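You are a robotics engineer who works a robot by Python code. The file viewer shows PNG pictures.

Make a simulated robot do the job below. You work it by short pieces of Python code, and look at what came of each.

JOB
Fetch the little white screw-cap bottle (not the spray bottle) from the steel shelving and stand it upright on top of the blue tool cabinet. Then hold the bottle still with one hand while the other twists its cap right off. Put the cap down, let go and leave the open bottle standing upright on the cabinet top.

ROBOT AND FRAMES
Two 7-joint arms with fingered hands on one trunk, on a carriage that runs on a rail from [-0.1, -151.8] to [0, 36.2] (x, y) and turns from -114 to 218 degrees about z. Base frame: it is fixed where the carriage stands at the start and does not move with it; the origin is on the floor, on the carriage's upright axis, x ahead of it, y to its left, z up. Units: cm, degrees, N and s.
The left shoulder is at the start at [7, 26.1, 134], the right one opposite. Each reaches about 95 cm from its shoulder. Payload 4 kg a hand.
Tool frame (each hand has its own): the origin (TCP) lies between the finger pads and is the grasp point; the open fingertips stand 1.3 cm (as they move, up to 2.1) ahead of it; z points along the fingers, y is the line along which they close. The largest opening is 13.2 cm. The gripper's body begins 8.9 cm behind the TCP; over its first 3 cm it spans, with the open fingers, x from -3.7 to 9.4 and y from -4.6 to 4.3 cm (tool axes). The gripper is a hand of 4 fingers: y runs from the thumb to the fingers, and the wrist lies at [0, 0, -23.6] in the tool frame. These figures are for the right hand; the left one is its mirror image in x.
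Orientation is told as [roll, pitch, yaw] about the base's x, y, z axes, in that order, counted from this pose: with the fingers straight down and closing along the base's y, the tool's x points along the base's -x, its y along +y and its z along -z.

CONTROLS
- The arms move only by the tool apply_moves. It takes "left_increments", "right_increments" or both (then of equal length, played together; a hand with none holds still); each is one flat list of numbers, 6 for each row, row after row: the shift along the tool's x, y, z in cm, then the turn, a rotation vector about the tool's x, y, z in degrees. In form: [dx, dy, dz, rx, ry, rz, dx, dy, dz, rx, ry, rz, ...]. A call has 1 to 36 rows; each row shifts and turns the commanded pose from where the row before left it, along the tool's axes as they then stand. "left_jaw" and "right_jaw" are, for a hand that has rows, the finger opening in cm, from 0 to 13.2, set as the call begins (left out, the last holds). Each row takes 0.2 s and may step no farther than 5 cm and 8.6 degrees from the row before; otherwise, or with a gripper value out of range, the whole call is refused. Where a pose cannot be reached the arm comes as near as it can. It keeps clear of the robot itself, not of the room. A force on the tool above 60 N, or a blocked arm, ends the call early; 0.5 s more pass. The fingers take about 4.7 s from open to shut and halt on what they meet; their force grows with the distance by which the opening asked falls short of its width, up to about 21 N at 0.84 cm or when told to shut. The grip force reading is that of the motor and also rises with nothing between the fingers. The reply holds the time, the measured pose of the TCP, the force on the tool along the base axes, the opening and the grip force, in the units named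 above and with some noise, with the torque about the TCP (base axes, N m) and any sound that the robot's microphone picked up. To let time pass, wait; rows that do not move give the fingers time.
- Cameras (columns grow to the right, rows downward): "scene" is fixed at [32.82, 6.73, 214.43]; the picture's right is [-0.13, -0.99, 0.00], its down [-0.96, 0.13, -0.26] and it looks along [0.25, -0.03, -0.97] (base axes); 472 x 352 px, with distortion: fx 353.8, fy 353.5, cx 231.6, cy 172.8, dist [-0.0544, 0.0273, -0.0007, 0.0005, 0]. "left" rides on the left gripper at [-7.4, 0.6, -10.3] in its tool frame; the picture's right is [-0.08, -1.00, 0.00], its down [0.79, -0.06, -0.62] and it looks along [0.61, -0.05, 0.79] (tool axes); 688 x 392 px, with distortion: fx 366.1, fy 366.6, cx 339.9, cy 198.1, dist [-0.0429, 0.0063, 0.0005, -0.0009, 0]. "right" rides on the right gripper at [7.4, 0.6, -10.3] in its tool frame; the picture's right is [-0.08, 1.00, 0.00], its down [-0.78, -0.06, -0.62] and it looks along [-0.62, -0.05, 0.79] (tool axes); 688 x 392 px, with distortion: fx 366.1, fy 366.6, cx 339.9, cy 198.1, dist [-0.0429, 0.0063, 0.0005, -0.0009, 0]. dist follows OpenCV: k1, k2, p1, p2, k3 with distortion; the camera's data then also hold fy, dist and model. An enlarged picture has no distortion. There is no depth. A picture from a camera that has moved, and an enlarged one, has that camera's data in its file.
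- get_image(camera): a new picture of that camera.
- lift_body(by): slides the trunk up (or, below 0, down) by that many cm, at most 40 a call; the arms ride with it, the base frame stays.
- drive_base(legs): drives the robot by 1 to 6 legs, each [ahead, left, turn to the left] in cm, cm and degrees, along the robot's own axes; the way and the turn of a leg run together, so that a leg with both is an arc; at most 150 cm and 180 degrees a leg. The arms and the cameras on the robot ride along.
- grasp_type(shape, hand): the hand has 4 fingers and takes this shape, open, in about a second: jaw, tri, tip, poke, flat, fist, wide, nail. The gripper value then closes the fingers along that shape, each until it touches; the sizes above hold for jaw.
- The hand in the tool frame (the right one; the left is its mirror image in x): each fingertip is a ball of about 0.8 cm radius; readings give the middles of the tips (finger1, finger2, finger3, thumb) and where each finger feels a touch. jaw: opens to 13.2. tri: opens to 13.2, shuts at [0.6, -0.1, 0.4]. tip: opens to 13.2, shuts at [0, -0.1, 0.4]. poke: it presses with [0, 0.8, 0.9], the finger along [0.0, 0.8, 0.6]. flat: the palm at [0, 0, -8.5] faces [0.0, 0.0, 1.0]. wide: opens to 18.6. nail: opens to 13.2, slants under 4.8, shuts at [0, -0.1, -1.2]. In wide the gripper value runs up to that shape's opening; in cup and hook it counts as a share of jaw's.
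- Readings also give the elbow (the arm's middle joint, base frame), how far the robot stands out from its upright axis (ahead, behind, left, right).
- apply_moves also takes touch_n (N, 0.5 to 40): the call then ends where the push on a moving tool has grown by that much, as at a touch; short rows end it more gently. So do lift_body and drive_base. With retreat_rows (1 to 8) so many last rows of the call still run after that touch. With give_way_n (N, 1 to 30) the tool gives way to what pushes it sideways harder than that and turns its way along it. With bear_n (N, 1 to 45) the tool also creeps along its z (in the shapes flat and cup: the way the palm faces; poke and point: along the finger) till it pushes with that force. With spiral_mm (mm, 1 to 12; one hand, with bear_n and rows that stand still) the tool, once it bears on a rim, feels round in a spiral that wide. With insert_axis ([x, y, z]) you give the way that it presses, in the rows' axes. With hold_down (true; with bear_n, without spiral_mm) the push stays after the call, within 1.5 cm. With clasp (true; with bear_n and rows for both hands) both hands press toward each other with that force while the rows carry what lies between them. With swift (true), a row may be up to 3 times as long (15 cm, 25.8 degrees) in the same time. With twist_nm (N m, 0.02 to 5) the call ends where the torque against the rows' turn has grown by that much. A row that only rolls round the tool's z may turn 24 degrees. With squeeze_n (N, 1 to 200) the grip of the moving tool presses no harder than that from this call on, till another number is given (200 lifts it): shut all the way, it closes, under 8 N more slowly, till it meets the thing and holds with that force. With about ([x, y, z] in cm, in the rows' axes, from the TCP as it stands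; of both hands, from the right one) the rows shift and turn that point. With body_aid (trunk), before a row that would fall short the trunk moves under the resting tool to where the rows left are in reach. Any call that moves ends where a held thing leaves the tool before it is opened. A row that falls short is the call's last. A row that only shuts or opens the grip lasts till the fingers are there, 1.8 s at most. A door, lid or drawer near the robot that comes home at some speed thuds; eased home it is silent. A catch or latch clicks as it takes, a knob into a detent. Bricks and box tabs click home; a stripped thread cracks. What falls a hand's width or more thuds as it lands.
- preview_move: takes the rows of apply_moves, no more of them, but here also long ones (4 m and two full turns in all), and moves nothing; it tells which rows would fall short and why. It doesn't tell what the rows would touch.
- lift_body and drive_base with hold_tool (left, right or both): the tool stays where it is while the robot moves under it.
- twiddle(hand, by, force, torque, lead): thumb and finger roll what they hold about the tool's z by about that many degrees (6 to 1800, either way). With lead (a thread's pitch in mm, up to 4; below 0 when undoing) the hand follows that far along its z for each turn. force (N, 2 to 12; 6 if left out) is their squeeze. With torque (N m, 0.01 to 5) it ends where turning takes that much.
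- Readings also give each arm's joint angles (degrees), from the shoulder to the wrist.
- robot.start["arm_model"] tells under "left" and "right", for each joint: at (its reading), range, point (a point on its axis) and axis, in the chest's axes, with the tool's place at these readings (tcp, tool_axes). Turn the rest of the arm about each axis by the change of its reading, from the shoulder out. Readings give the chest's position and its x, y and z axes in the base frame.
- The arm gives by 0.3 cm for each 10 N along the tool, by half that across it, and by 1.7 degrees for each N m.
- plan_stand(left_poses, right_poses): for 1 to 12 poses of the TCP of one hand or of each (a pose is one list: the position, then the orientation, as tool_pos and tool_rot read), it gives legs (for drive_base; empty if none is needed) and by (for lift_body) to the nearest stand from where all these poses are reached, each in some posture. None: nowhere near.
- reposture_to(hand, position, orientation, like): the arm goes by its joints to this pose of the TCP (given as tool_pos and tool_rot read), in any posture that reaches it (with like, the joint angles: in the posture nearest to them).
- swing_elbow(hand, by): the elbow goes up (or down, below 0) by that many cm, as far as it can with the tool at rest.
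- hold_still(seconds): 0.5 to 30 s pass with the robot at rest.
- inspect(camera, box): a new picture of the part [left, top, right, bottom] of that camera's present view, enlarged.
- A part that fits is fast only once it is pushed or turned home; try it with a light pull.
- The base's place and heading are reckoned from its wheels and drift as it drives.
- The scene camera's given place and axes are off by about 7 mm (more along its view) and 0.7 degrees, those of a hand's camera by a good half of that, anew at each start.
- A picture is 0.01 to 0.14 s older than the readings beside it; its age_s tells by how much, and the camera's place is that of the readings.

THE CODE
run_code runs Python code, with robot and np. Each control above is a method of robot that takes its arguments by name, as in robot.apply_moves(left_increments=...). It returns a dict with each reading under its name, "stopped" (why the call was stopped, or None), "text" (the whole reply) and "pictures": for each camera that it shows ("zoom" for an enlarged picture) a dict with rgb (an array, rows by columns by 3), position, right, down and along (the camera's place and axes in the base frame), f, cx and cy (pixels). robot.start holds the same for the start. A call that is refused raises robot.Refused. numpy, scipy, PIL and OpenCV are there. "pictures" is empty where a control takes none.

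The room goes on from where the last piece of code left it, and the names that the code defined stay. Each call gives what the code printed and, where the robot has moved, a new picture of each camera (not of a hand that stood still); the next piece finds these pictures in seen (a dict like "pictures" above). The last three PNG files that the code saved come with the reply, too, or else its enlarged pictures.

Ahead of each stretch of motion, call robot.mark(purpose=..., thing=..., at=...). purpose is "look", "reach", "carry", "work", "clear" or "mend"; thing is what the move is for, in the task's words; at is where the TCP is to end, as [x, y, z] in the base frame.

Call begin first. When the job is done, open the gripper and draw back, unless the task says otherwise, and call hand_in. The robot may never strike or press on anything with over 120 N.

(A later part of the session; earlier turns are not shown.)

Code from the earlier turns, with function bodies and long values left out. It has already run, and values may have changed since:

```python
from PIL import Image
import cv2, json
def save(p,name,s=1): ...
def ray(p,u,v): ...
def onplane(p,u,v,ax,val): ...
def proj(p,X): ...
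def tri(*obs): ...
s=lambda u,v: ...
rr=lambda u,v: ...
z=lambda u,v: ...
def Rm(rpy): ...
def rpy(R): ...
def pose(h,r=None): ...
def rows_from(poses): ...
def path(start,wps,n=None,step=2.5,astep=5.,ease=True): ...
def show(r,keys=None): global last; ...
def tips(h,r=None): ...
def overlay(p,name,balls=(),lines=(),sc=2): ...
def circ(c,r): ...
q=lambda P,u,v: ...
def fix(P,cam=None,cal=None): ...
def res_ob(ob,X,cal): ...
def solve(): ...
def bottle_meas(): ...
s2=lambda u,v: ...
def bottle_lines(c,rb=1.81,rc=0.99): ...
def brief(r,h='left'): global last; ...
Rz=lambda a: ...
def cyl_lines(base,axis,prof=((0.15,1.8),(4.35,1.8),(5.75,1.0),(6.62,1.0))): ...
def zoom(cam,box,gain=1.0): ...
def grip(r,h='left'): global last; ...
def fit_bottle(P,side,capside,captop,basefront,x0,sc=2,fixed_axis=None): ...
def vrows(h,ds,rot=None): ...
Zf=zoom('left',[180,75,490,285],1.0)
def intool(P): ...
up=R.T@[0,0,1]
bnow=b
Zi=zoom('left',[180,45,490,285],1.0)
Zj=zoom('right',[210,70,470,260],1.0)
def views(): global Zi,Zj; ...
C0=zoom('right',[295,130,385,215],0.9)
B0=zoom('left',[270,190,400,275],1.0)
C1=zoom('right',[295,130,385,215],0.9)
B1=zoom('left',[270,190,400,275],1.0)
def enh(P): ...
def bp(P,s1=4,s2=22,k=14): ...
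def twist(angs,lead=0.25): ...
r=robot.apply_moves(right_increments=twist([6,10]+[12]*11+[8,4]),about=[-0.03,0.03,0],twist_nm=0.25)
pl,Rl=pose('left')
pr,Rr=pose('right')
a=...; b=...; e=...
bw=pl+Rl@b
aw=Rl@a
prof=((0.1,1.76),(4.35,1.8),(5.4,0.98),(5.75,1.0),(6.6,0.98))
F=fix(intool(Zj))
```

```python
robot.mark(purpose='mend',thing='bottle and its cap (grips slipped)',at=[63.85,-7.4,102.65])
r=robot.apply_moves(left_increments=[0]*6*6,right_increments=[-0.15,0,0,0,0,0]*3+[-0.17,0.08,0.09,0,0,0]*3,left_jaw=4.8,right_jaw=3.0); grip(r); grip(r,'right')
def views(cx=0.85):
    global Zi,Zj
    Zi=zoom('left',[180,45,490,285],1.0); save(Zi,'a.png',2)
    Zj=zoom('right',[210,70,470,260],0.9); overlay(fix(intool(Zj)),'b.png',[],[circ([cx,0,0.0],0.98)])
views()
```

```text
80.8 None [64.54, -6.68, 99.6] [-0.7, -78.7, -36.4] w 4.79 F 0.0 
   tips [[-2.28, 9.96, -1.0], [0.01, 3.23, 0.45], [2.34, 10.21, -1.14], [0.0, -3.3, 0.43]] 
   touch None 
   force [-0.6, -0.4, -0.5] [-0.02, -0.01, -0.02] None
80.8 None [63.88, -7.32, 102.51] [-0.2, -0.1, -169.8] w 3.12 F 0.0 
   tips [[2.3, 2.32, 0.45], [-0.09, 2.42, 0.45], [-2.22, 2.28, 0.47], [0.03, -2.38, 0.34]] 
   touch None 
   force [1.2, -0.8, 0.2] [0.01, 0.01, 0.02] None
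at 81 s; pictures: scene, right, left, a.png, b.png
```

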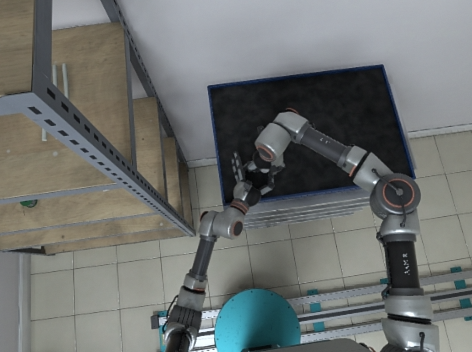

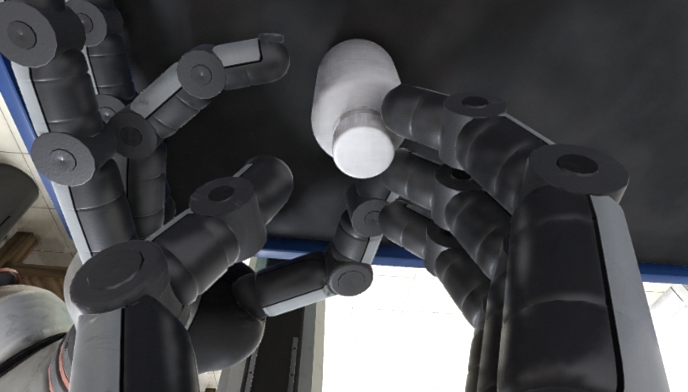

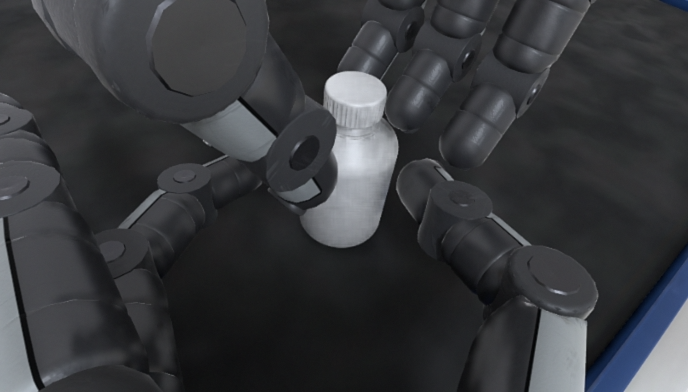

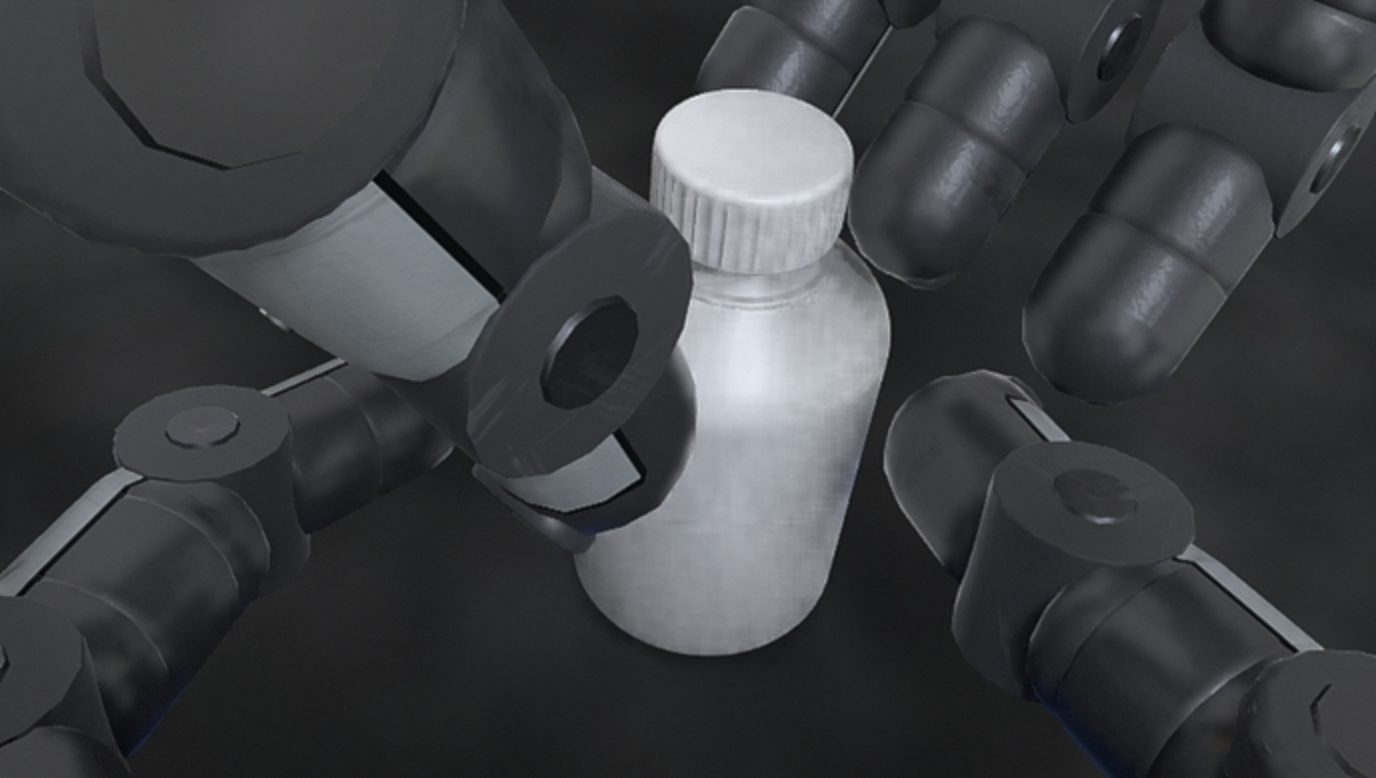

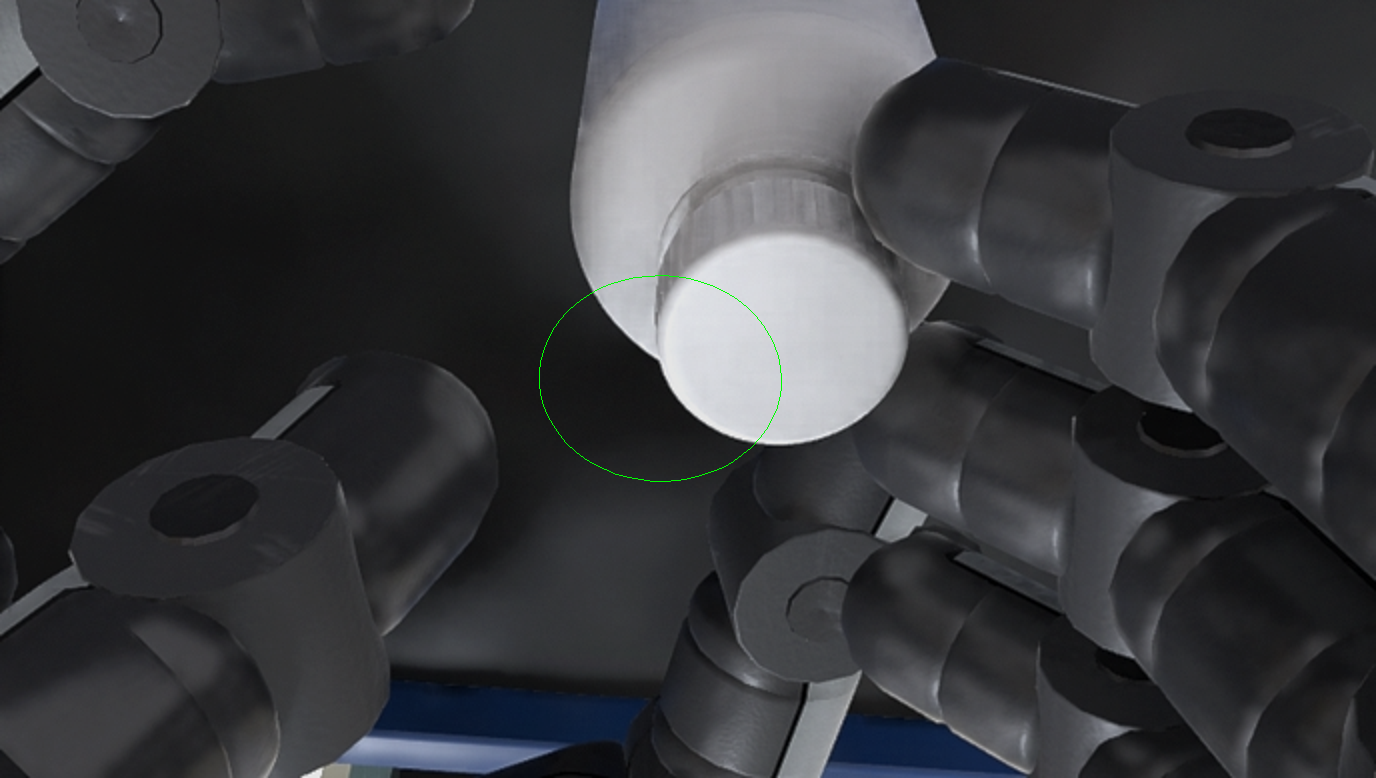

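```python
pl,Rl=pose('left');pr,Rr=pose('right');up=Rl.T@[0,0,1]
for fa in (True,None):
    b,a,e=fit_bottle(intool(Zi),[(888,355),(860,470),(830,578),(574,545)],[(652,160),(853,175)],[],[(708,656),(620,625),(790,628)],(bnow,up),fixed_axis=fa)
    print(b,a,up,'at x=0',b+a*(b[0]/-a[0]),e); bw=pl+Rl@b; aw=Rl@a; print('world',bw,aw,'in right',Rr.T@(bw+6.6*aw-pr))
    if fa: b2,a2=b,a
overlay(fix(intool(Zi)),'a.png',[],cyl_lines(b2,a2,prof))
F=fix(intool(Zj))
for zz in (-0.15,0,0.15): print(onplane(*q(F,783,338),2,zz),np.linalg.norm(onplane(*q(F,659,338),2,zz)-onplane(*q(F,908,334),2,zz)))
N0=zoom('left',[310,65,410,155],1.0); save(N0,'b.png',2)
```

```text
[ 3.16 -0.53  2.11] [-0.98 -0.   -0.2 ] [-0.98 -0.   -0.2 ] at x=0 [ 0.   -0.53  1.48] [ 0.    0.   -0.02  0.02  0.01 -0.    0.   -0.    0.02 -0.01 -0.02]
world [65.37 -7.98 96.09] [-0.  0.  1.] in right [ 1.35  0.91 -0.18]
[ 3.16 -0.53  2.1 ] [-0.98 -0.   -0.2 ] [-0.98 -0.   -0.2 ] at x=0 [ 0.   -0.53  1.48] [ 0.    0.   -0.02  0.02  0.    0.   -0.    0.    0.02 -0.01 -0.02]
world [65.37 -7.98 96.09] [0. 0. 1.] in right [ 1.36  0.91 -0.18]
[ 1.29  1.   -0.15] 1.9402686016176485
[1.2  1.01 0.  ] 1.9692754457405381
[1.11 1.01 0.15] 1.9982822898634285
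at 81 s; pictures: a.png, b.png
```

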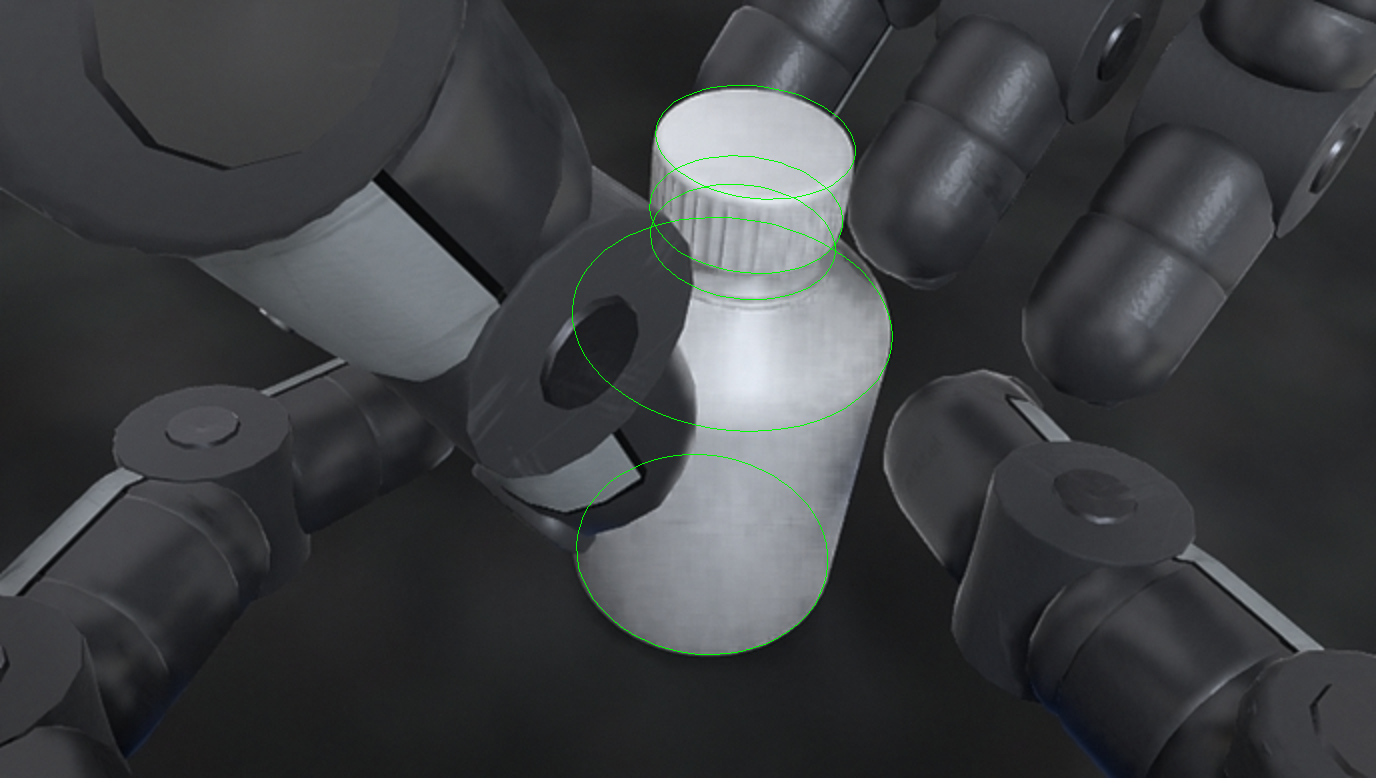

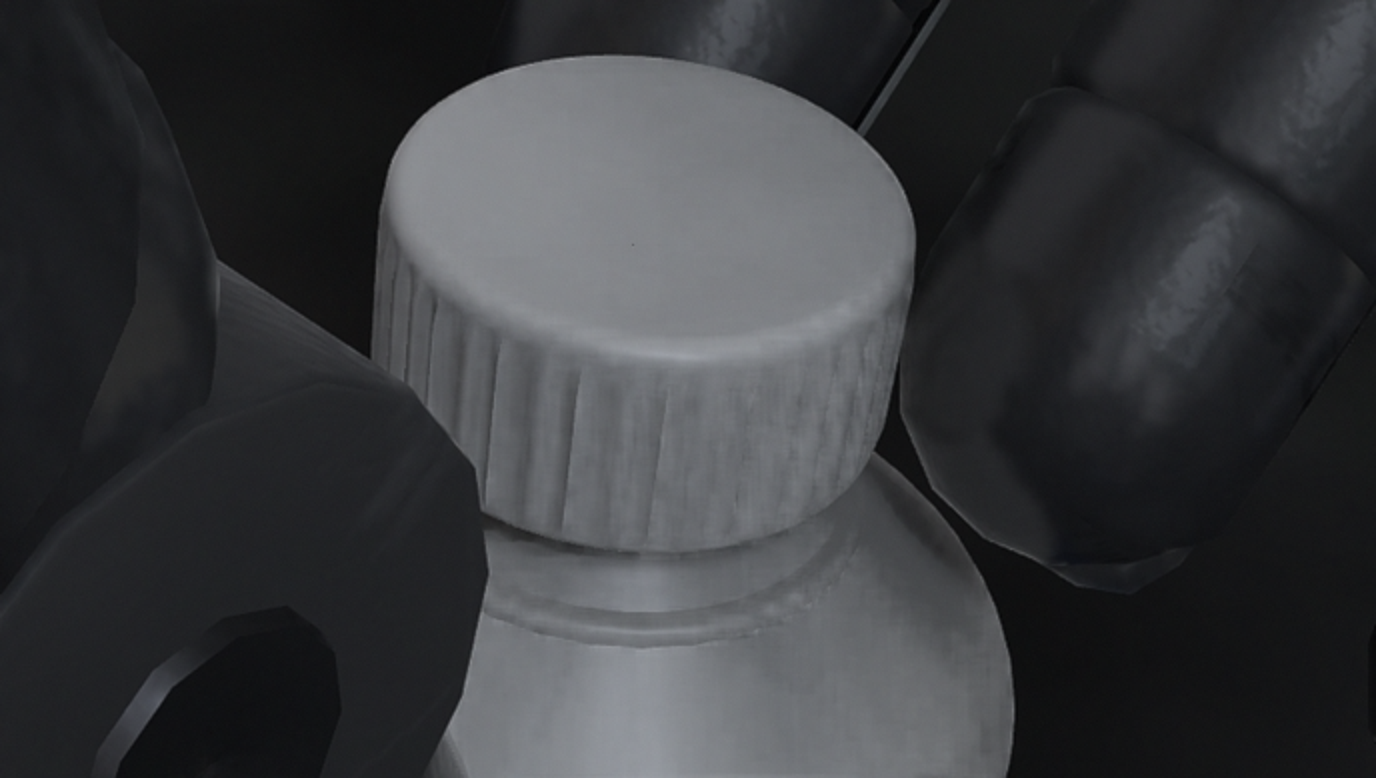

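```python
robot.mark(purpose='mend',thing='bottle and its cap (grip anew)',at=[64.5,-8.2,102.6])
pl,Rl=pose('left'); fwd=Rl[:,2].copy(); fwd[2]=0; fwd/=np.linalg.norm(fwd)
dL=1.02*fwd-0.5*Rl[:,1]; dL[2]=0
r=robot.apply_moves(left_increments=vrows('left',[dL/3]*3),right_increments=[0.17,0.33,-0.02,0,0,0]*3,left_jaw=4.3); grip(r); grip(r,'right')
views(0.75)
pl,Rl=pose('left');up=Rl.T@[0,0,1]
overlay(fix(intool(Zi)),'a.png',[],cyl_lines(np.array([0,-0.03,0.44])-3.45*up,up,prof))
```

```text
81.9 None [64.9, -7.87, 99.66] [-0.8, -78.6, -36.3] w 4.39 F 0.1 
   tips [[-2.27, 10.19, -1.24], [0.0, 2.98, 0.49], [2.28, 10.18, -1.1], [-0.03, -3.14, 0.29]] 
   touch None 
   force [0.3, 0.2, -0.3] [-0.04, -0.01, -0.02] None
81.9 None [64.69, -8.2, 102.62] [-0.2, -0.1, -169.8] w 3.07 F 0.0 
   tips [[2.3, 2.32, 0.45], [0.03, 2.25, 0.52], [-2.22, 2.28, 0.47], [0.03, -2.38, 0.34]] 
   touch None 
   force [-0.8, -0.8, -0.4] [0.02, 0.01, 0.02] None
at 82 s; pictures: scene, right, left, b.png, a.png
```

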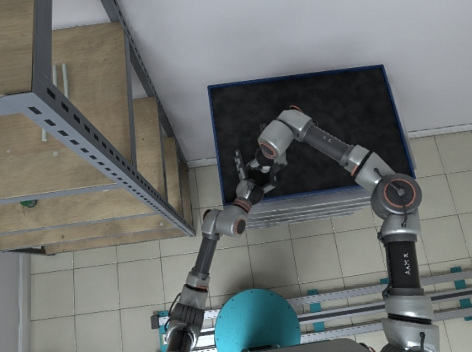

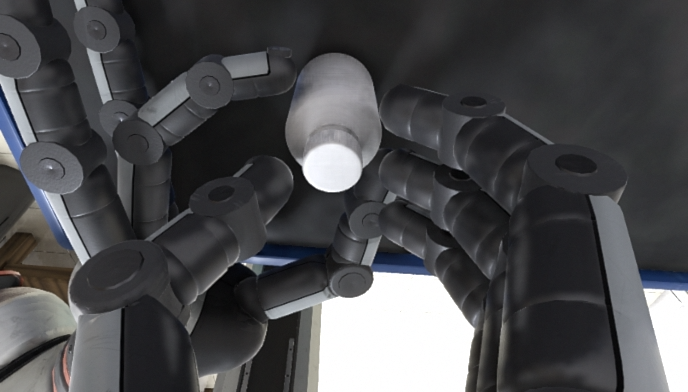

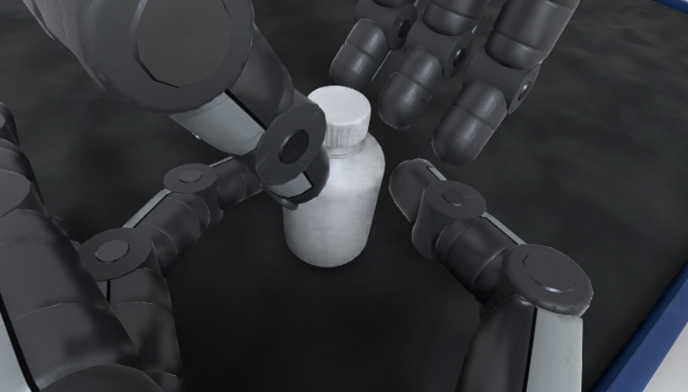

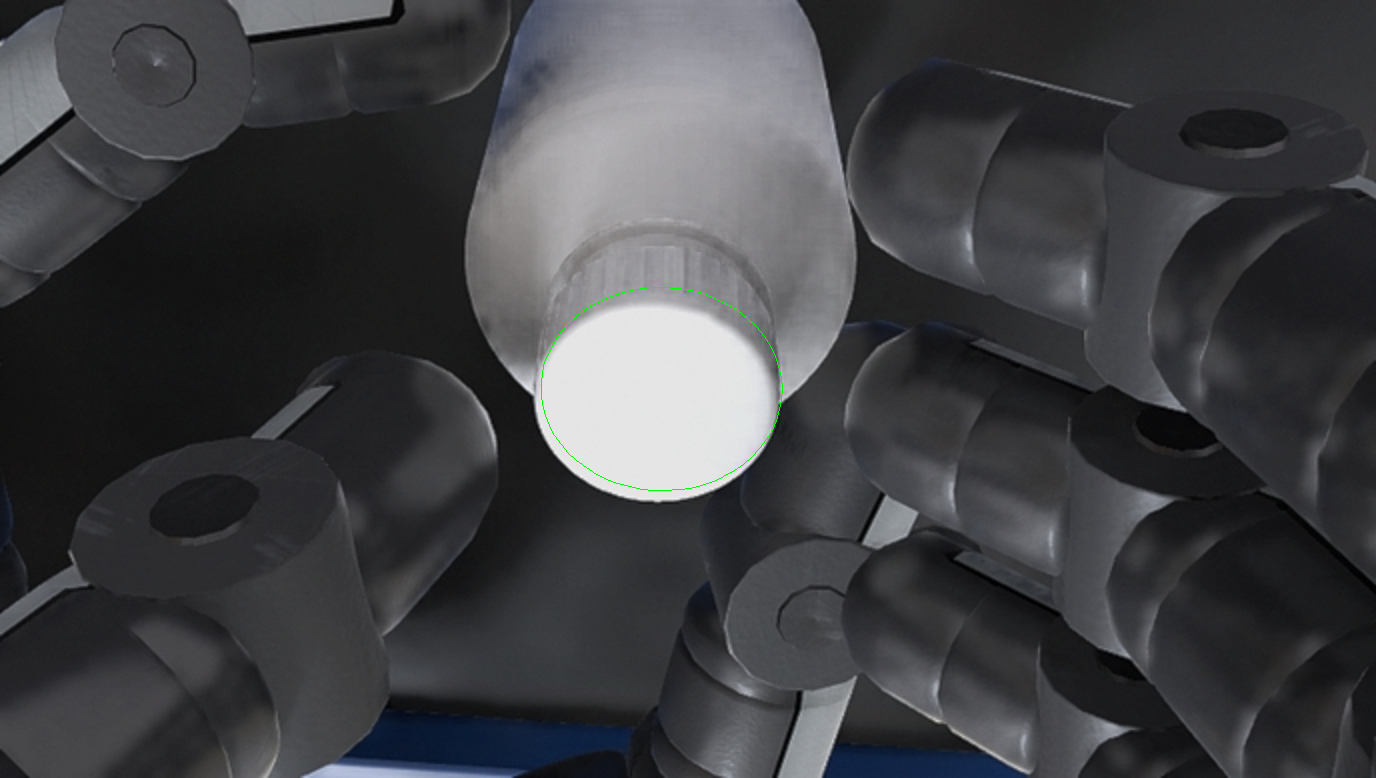

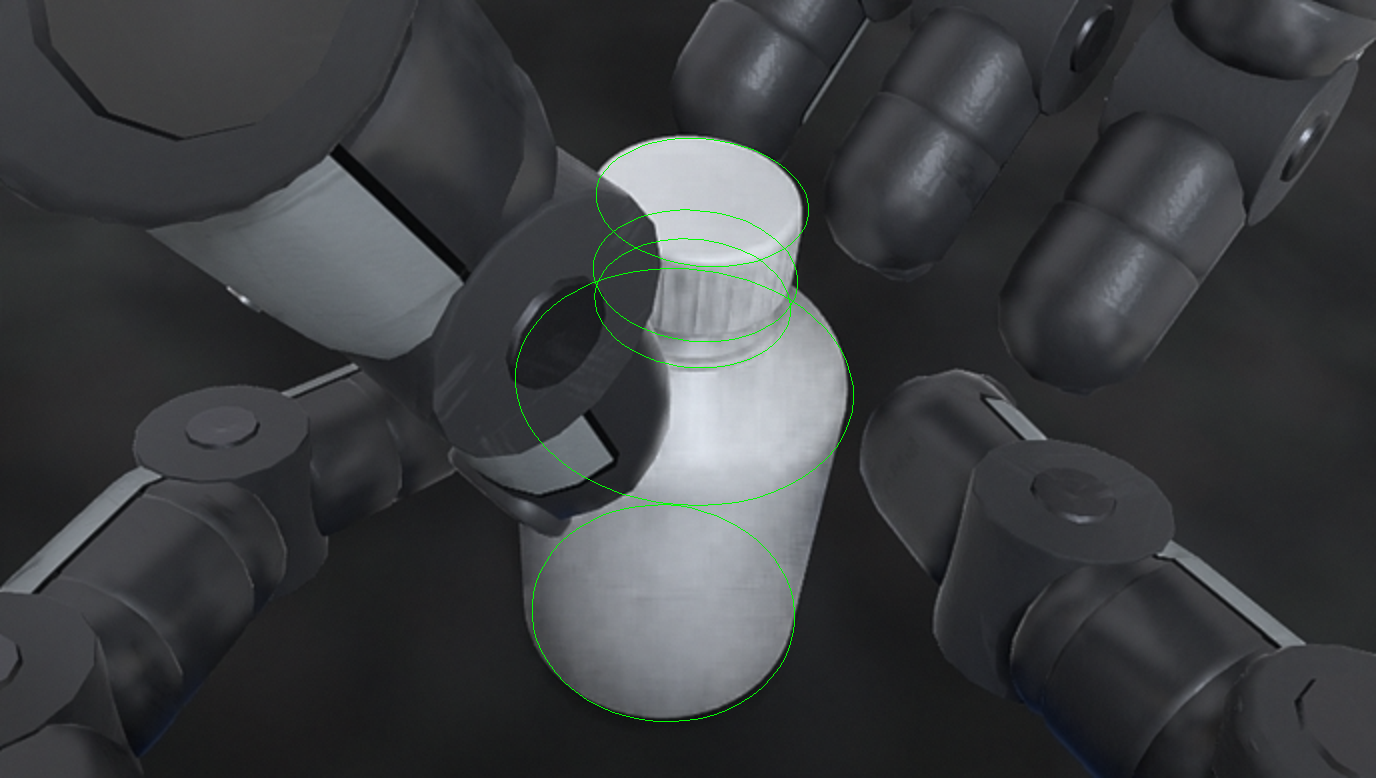

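```python
r=robot.apply_moves(left_increments=[0]*6*3,right_increments=[-0.15,0,0,0,0,0]+[0]*12,left_jaw=0,squeeze_n=6); grip(r)
r=robot.apply_moves(right_increments=[0]*6*6,right_jaw=0,squeeze_n=5); grip(r); grip(r,'right')
def views(cx=0.83):
    global Zi,Zj
    Zi=zoom('left',[180,45,490,285],1.0); overlay(fix(intool(Zi)),'a.png',[],[L for i,L in enumerate(cyl_lines(np.array([0,0.02,0.45])-3.43*up,up,prof)) if i in(0,1,4)])
    Zj=zoom('right',[210,70,470,260],0.9); overlay(fix(intool(Zj)),'b.png',[],[circ([cx,0,0.0],0.98)])
views()
```

```text
83.0 None [64.9, -7.84, 99.66] [-0.8, -78.7, -36.3] w 3.23 F 5.5 
   tips [[-2.31, 10.06, -1.04], [0.06, 2.41, 0.51], [2.29, 10.13, -1.18], [-0.03, -2.42, 0.29]] 
   touch [None, [0.07, 1.65, 0.51], None, [0.01, -1.76, 0.37]] 
   force [-0.17, 0.0, 0.34] [-0.01, -0.02, -0.04] None
86.1 None [64.91, -7.84, 99.67] [-0.9, -78.6, -36.3] w 3.11 F 6.2 
   tips [[-2.33, 8.43, 0.23], [0.01, 2.29, 0.5], [2.25, 8.09, 0.32], [-0.03, -2.42, 0.29]] 
   touch [None, [0.0, 1.7, 0.51], None, [0.03, -1.74, 0.45]] 
   force [0.03, 0.27, 0.07] [0.0, -0.02, 0.02] None
86.1 None [64.49, -8.16, 102.62] [-0.1, -0.1, -169.8] w 0.52 F 4.9 
   tips [[2.3, 0.8, 0.61], [-0.01, 1.41, 0.49], [-2.3, 0.12, 0.47], [-0.04, -1.44, 0.23]] 
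   touch [[1.66, 0.58, 0.91], [0.35, 0.88, 0.49], None, [0.49, -0.98, 0.31]] 
   force [-0.22, -0.23, 0.08] [0.01, -0.03, -0.02] None
at 86 s; pictures: scene, right, left, a.png, b.png
```

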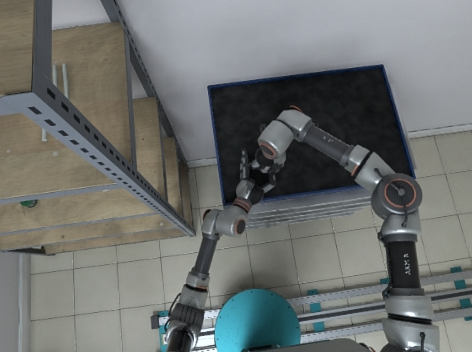

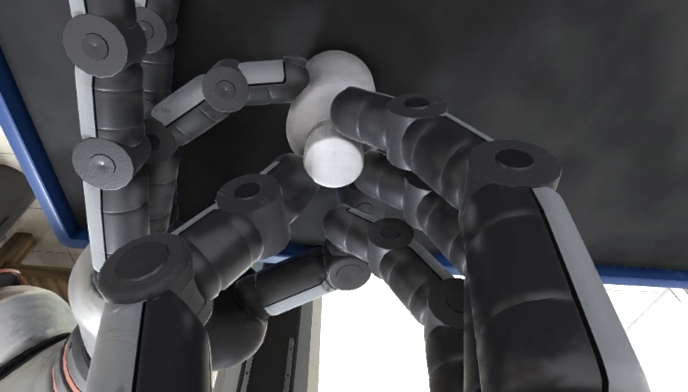

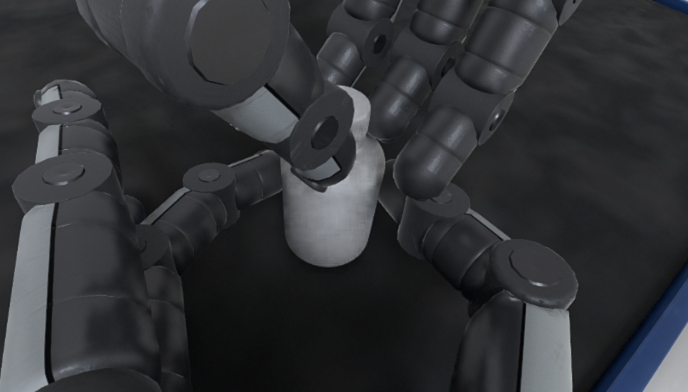

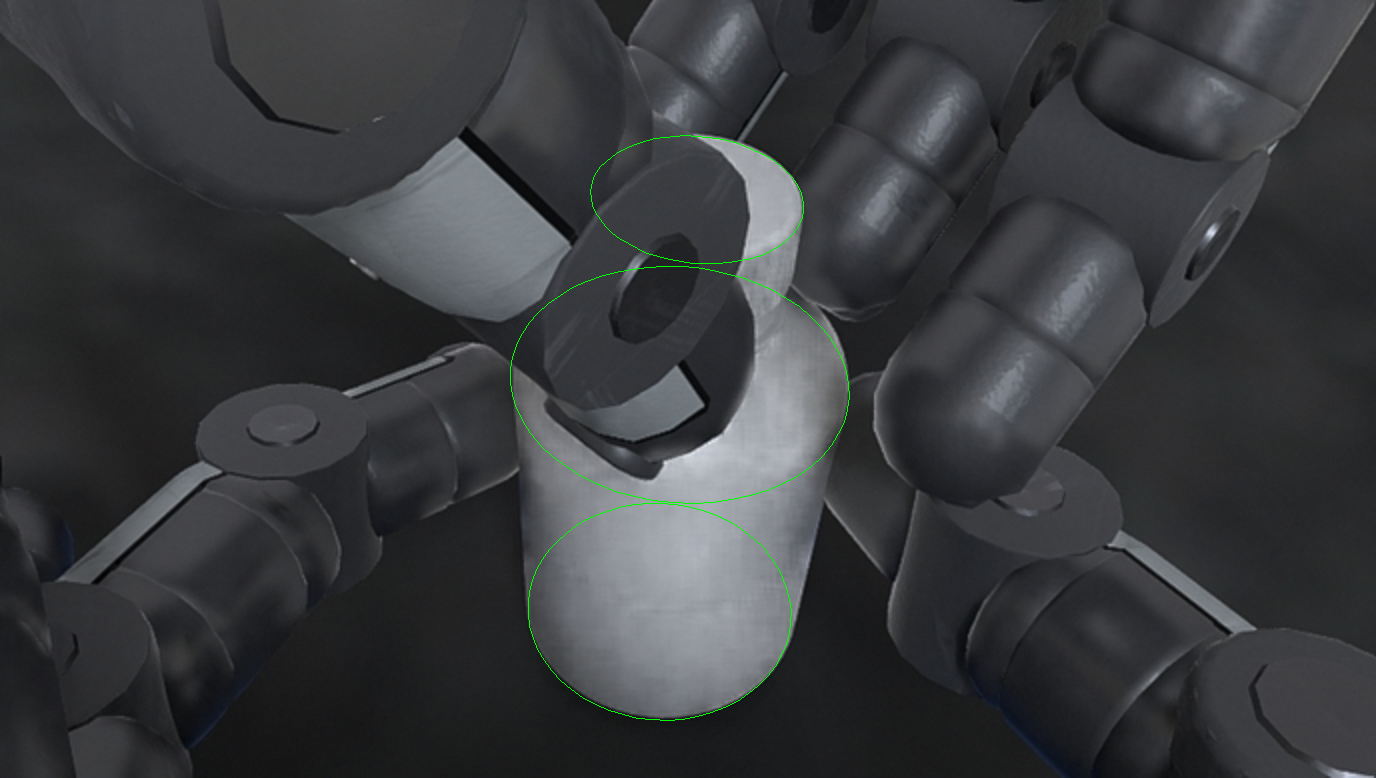

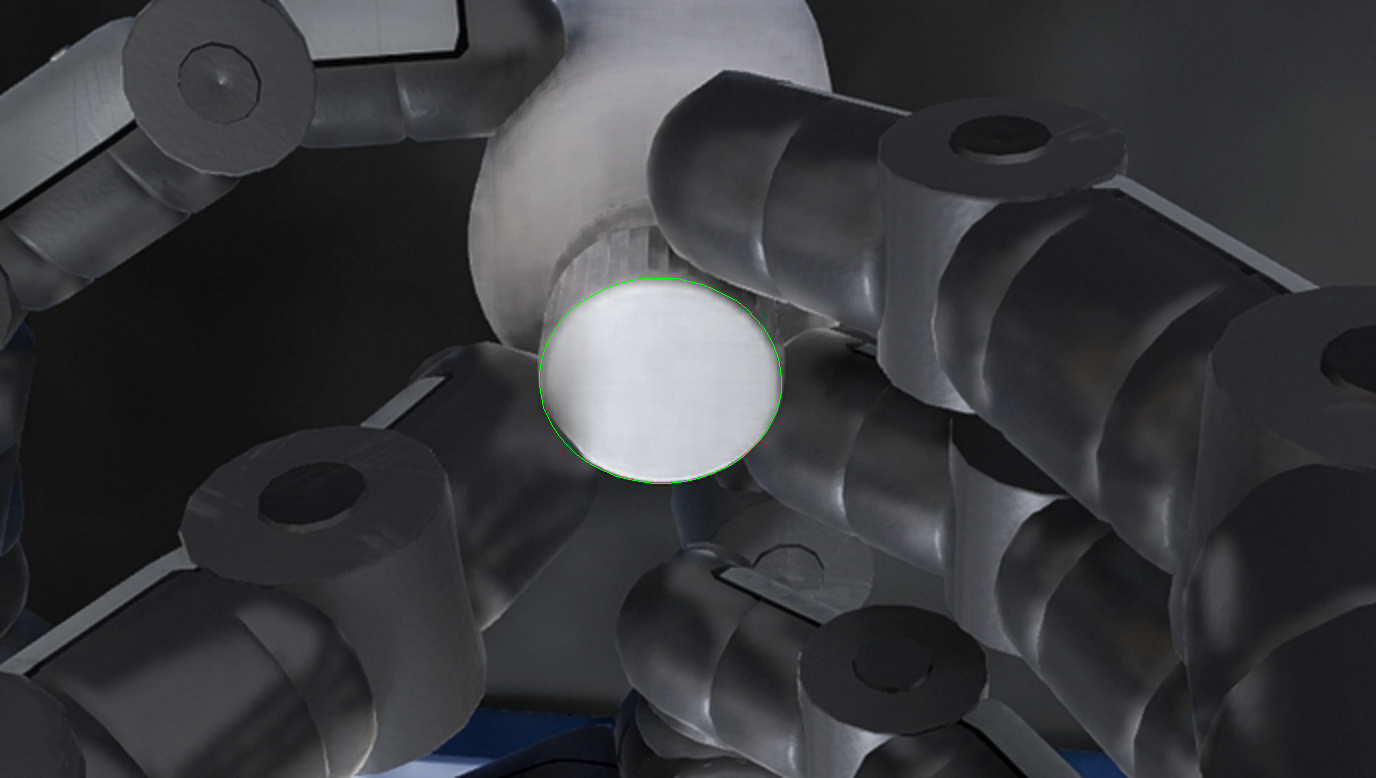

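```python
robot.mark(purpose='work',thing='bottle cap',at=[65.3,-8.9,102.7])
r=robot.apply_moves(left_increments=[0]*6*3,right_increments=[0]*6*3,left_jaw=0,right_jaw=0,squeeze_n=13); grip(r); grip(r,'right')
views()
```

```text
87.2 None [64.89, -7.84, 99.7] [-0.8, -78.6, -36.3] w 3.02 F 12.7 
   tips [[-2.26, 8.7, -0.13], [0.01, 2.29, 0.5], [2.32, 7.82, 0.35], [0.02, -2.4, 0.27]] 
   touch [None, [0.03, 1.8, 0.47], None, [-0.02, -1.69, 0.27]] 
   force [0.09, 0.46, 0.99] [-0.01, 0.02, 0.01] None
87.2 None [64.5, -8.17, 102.64] [-0.1, 0.0, -169.9] w 0.37 F 13.0 
   tips [[2.3, 0.8, 0.61], [-0.01, 1.27, 0.51], [-2.35, -0.46, 0.23], [0.01, -1.31, 0.27]] 
   touch [[1.86, 0.57, 0.96], [0.37, 0.89, 0.53], None, [0.35, -0.71, 0.26]] 
   force [0.23, -0.47, 0.07] [-0.07, -0.08, -0.03] None
at 87 s; pictures: scene, a.png, b.png
```

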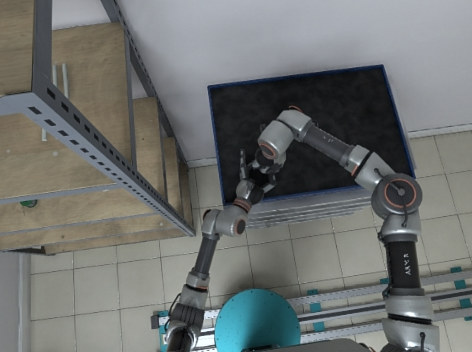

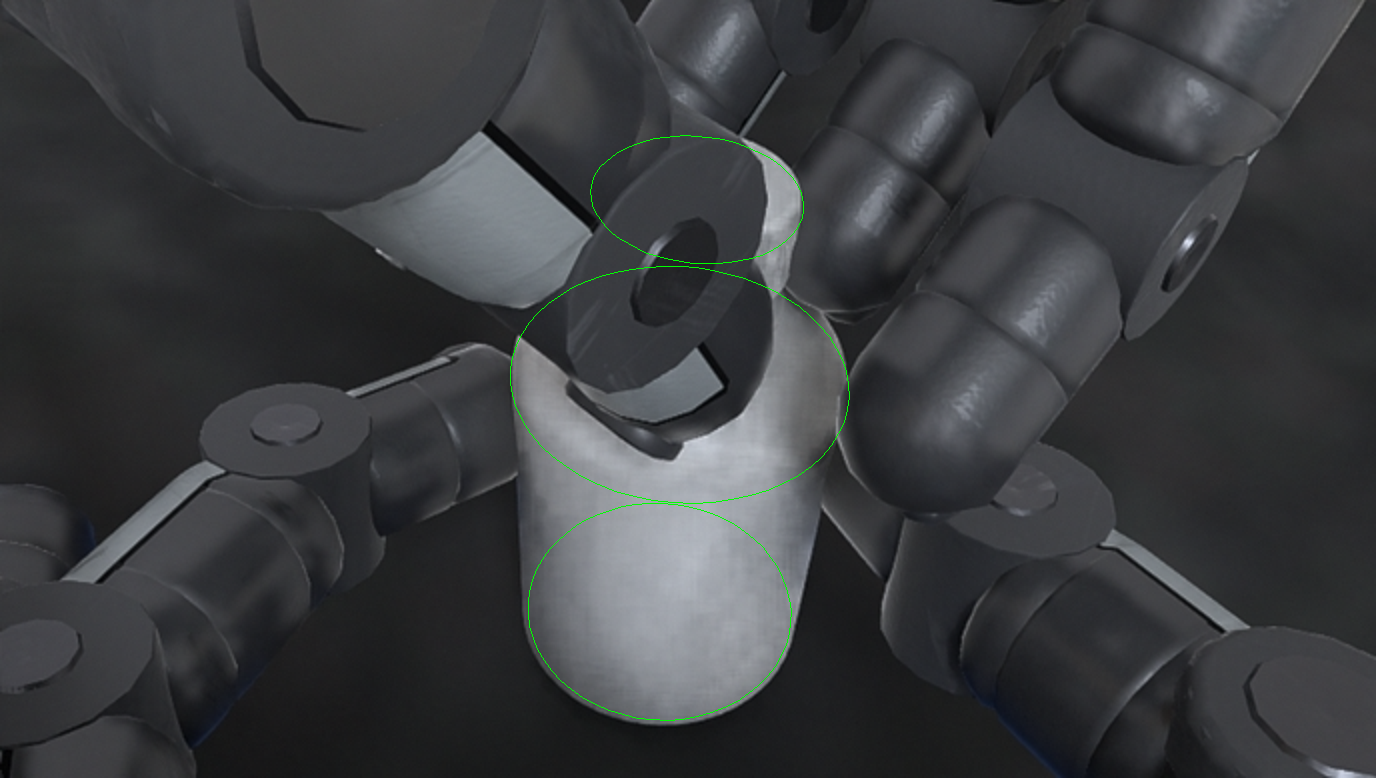

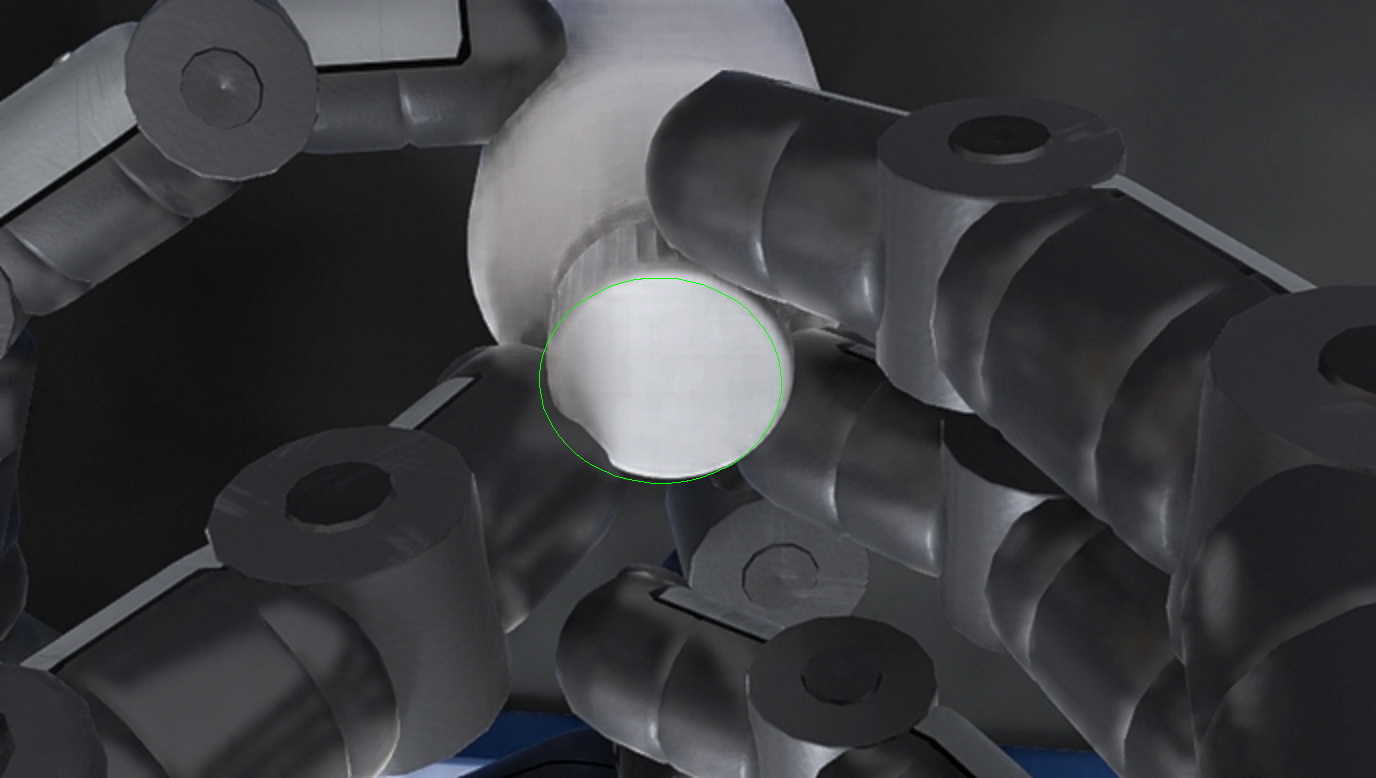

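```python
Cs=[zoom('right',[295,110,385,200],1.0)]
for i in range(2):
    r=robot.apply_moves(right_increments=twist([4,4,4],0),about=[0.87,0.05,0],twist_nm=0.3); grip(r); grip(r,'right')
    Cs.append(zoom('right',[295,110,385,200],1.0))
    if r['stopped'] or np.linalg.norm(r['left_ft_force'][:2])>3.5: break
views()
ims=[enh(c) for c in Cs]; ims+=[0*ims[0]]*(4-len(ims))
Image.fromarray(np.vstack([np.hstack(ims[:2]),np.hstack(ims[2:])])).save('c.png')
```

```text
88.1 None [64.89, -7.71, 99.59] [-0.8, -78.6, -36.1] w 2.96 F 13.2 
   tips [[-2.23, 8.0, 0.29], [0.06, 2.18, 0.53], [2.32, 7.82, 0.35], [-0.03, -2.39, 0.41]] 
   touch [None, [0.03, 1.7, 0.52], None, [0.01, -1.65, 0.27]] 
   force [-0.7, 0.7, 1.1] [0.01, 0.02, 0.11] None
88.1 None [64.41, -8.43, 102.63] [0.3, 0.1, -158.3] w 0.37 F 13.2 
   tips [[2.3, 0.8, 0.61], [-0.01, 1.27, 0.51], [-2.35, -0.46, 0.23], [0.01, -1.31, 0.27]] 
   touch [[1.81, 0.65, 1.01], [0.35, 0.89, 0.48], None, [0.34, -0.7, 0.31]] 
   force [0.7, -1.3, 2.4] [-0.08, -0.11, -0.12] None
89.3 None [64.93, -7.69, 99.6] [-1.2, -78.6, -35.8] w 2.95 F 12.8 
   tips [[-2.23, 8.0, 0.29], [0.0, 2.36, 0.5], [2.32, 7.82, 0.35], [-0.03, -2.39, 0.41]] 
   touch [None, [-0.04, 1.72, 0.58], None, [0.01, -1.63, 0.24]] 
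   force [-1.2, 2.7, 1.0] [-0.08, 0.04, 0.11] None
89.3 None [64.58, -8.49, 102.7] [0.1, 0.3, -146.0] w 0.37 F 13.2 
   tips [[2.25, 0.9, 0.6], [-0.03, 1.21, 0.48], [-2.35, -0.46, 0.23], [0.01, -1.31, 0.27]] 
   touch [[1.83, 0.67, 0.97], [0.32, 0.77, 0.48], None, [0.49, -0.65, 0.26]] 
   force [1.3, -2.2, 1.8] [-0.01, -0.08, -0.09] None
at 89 s; pictures: scene, right, a.png, b.png, c.png
```

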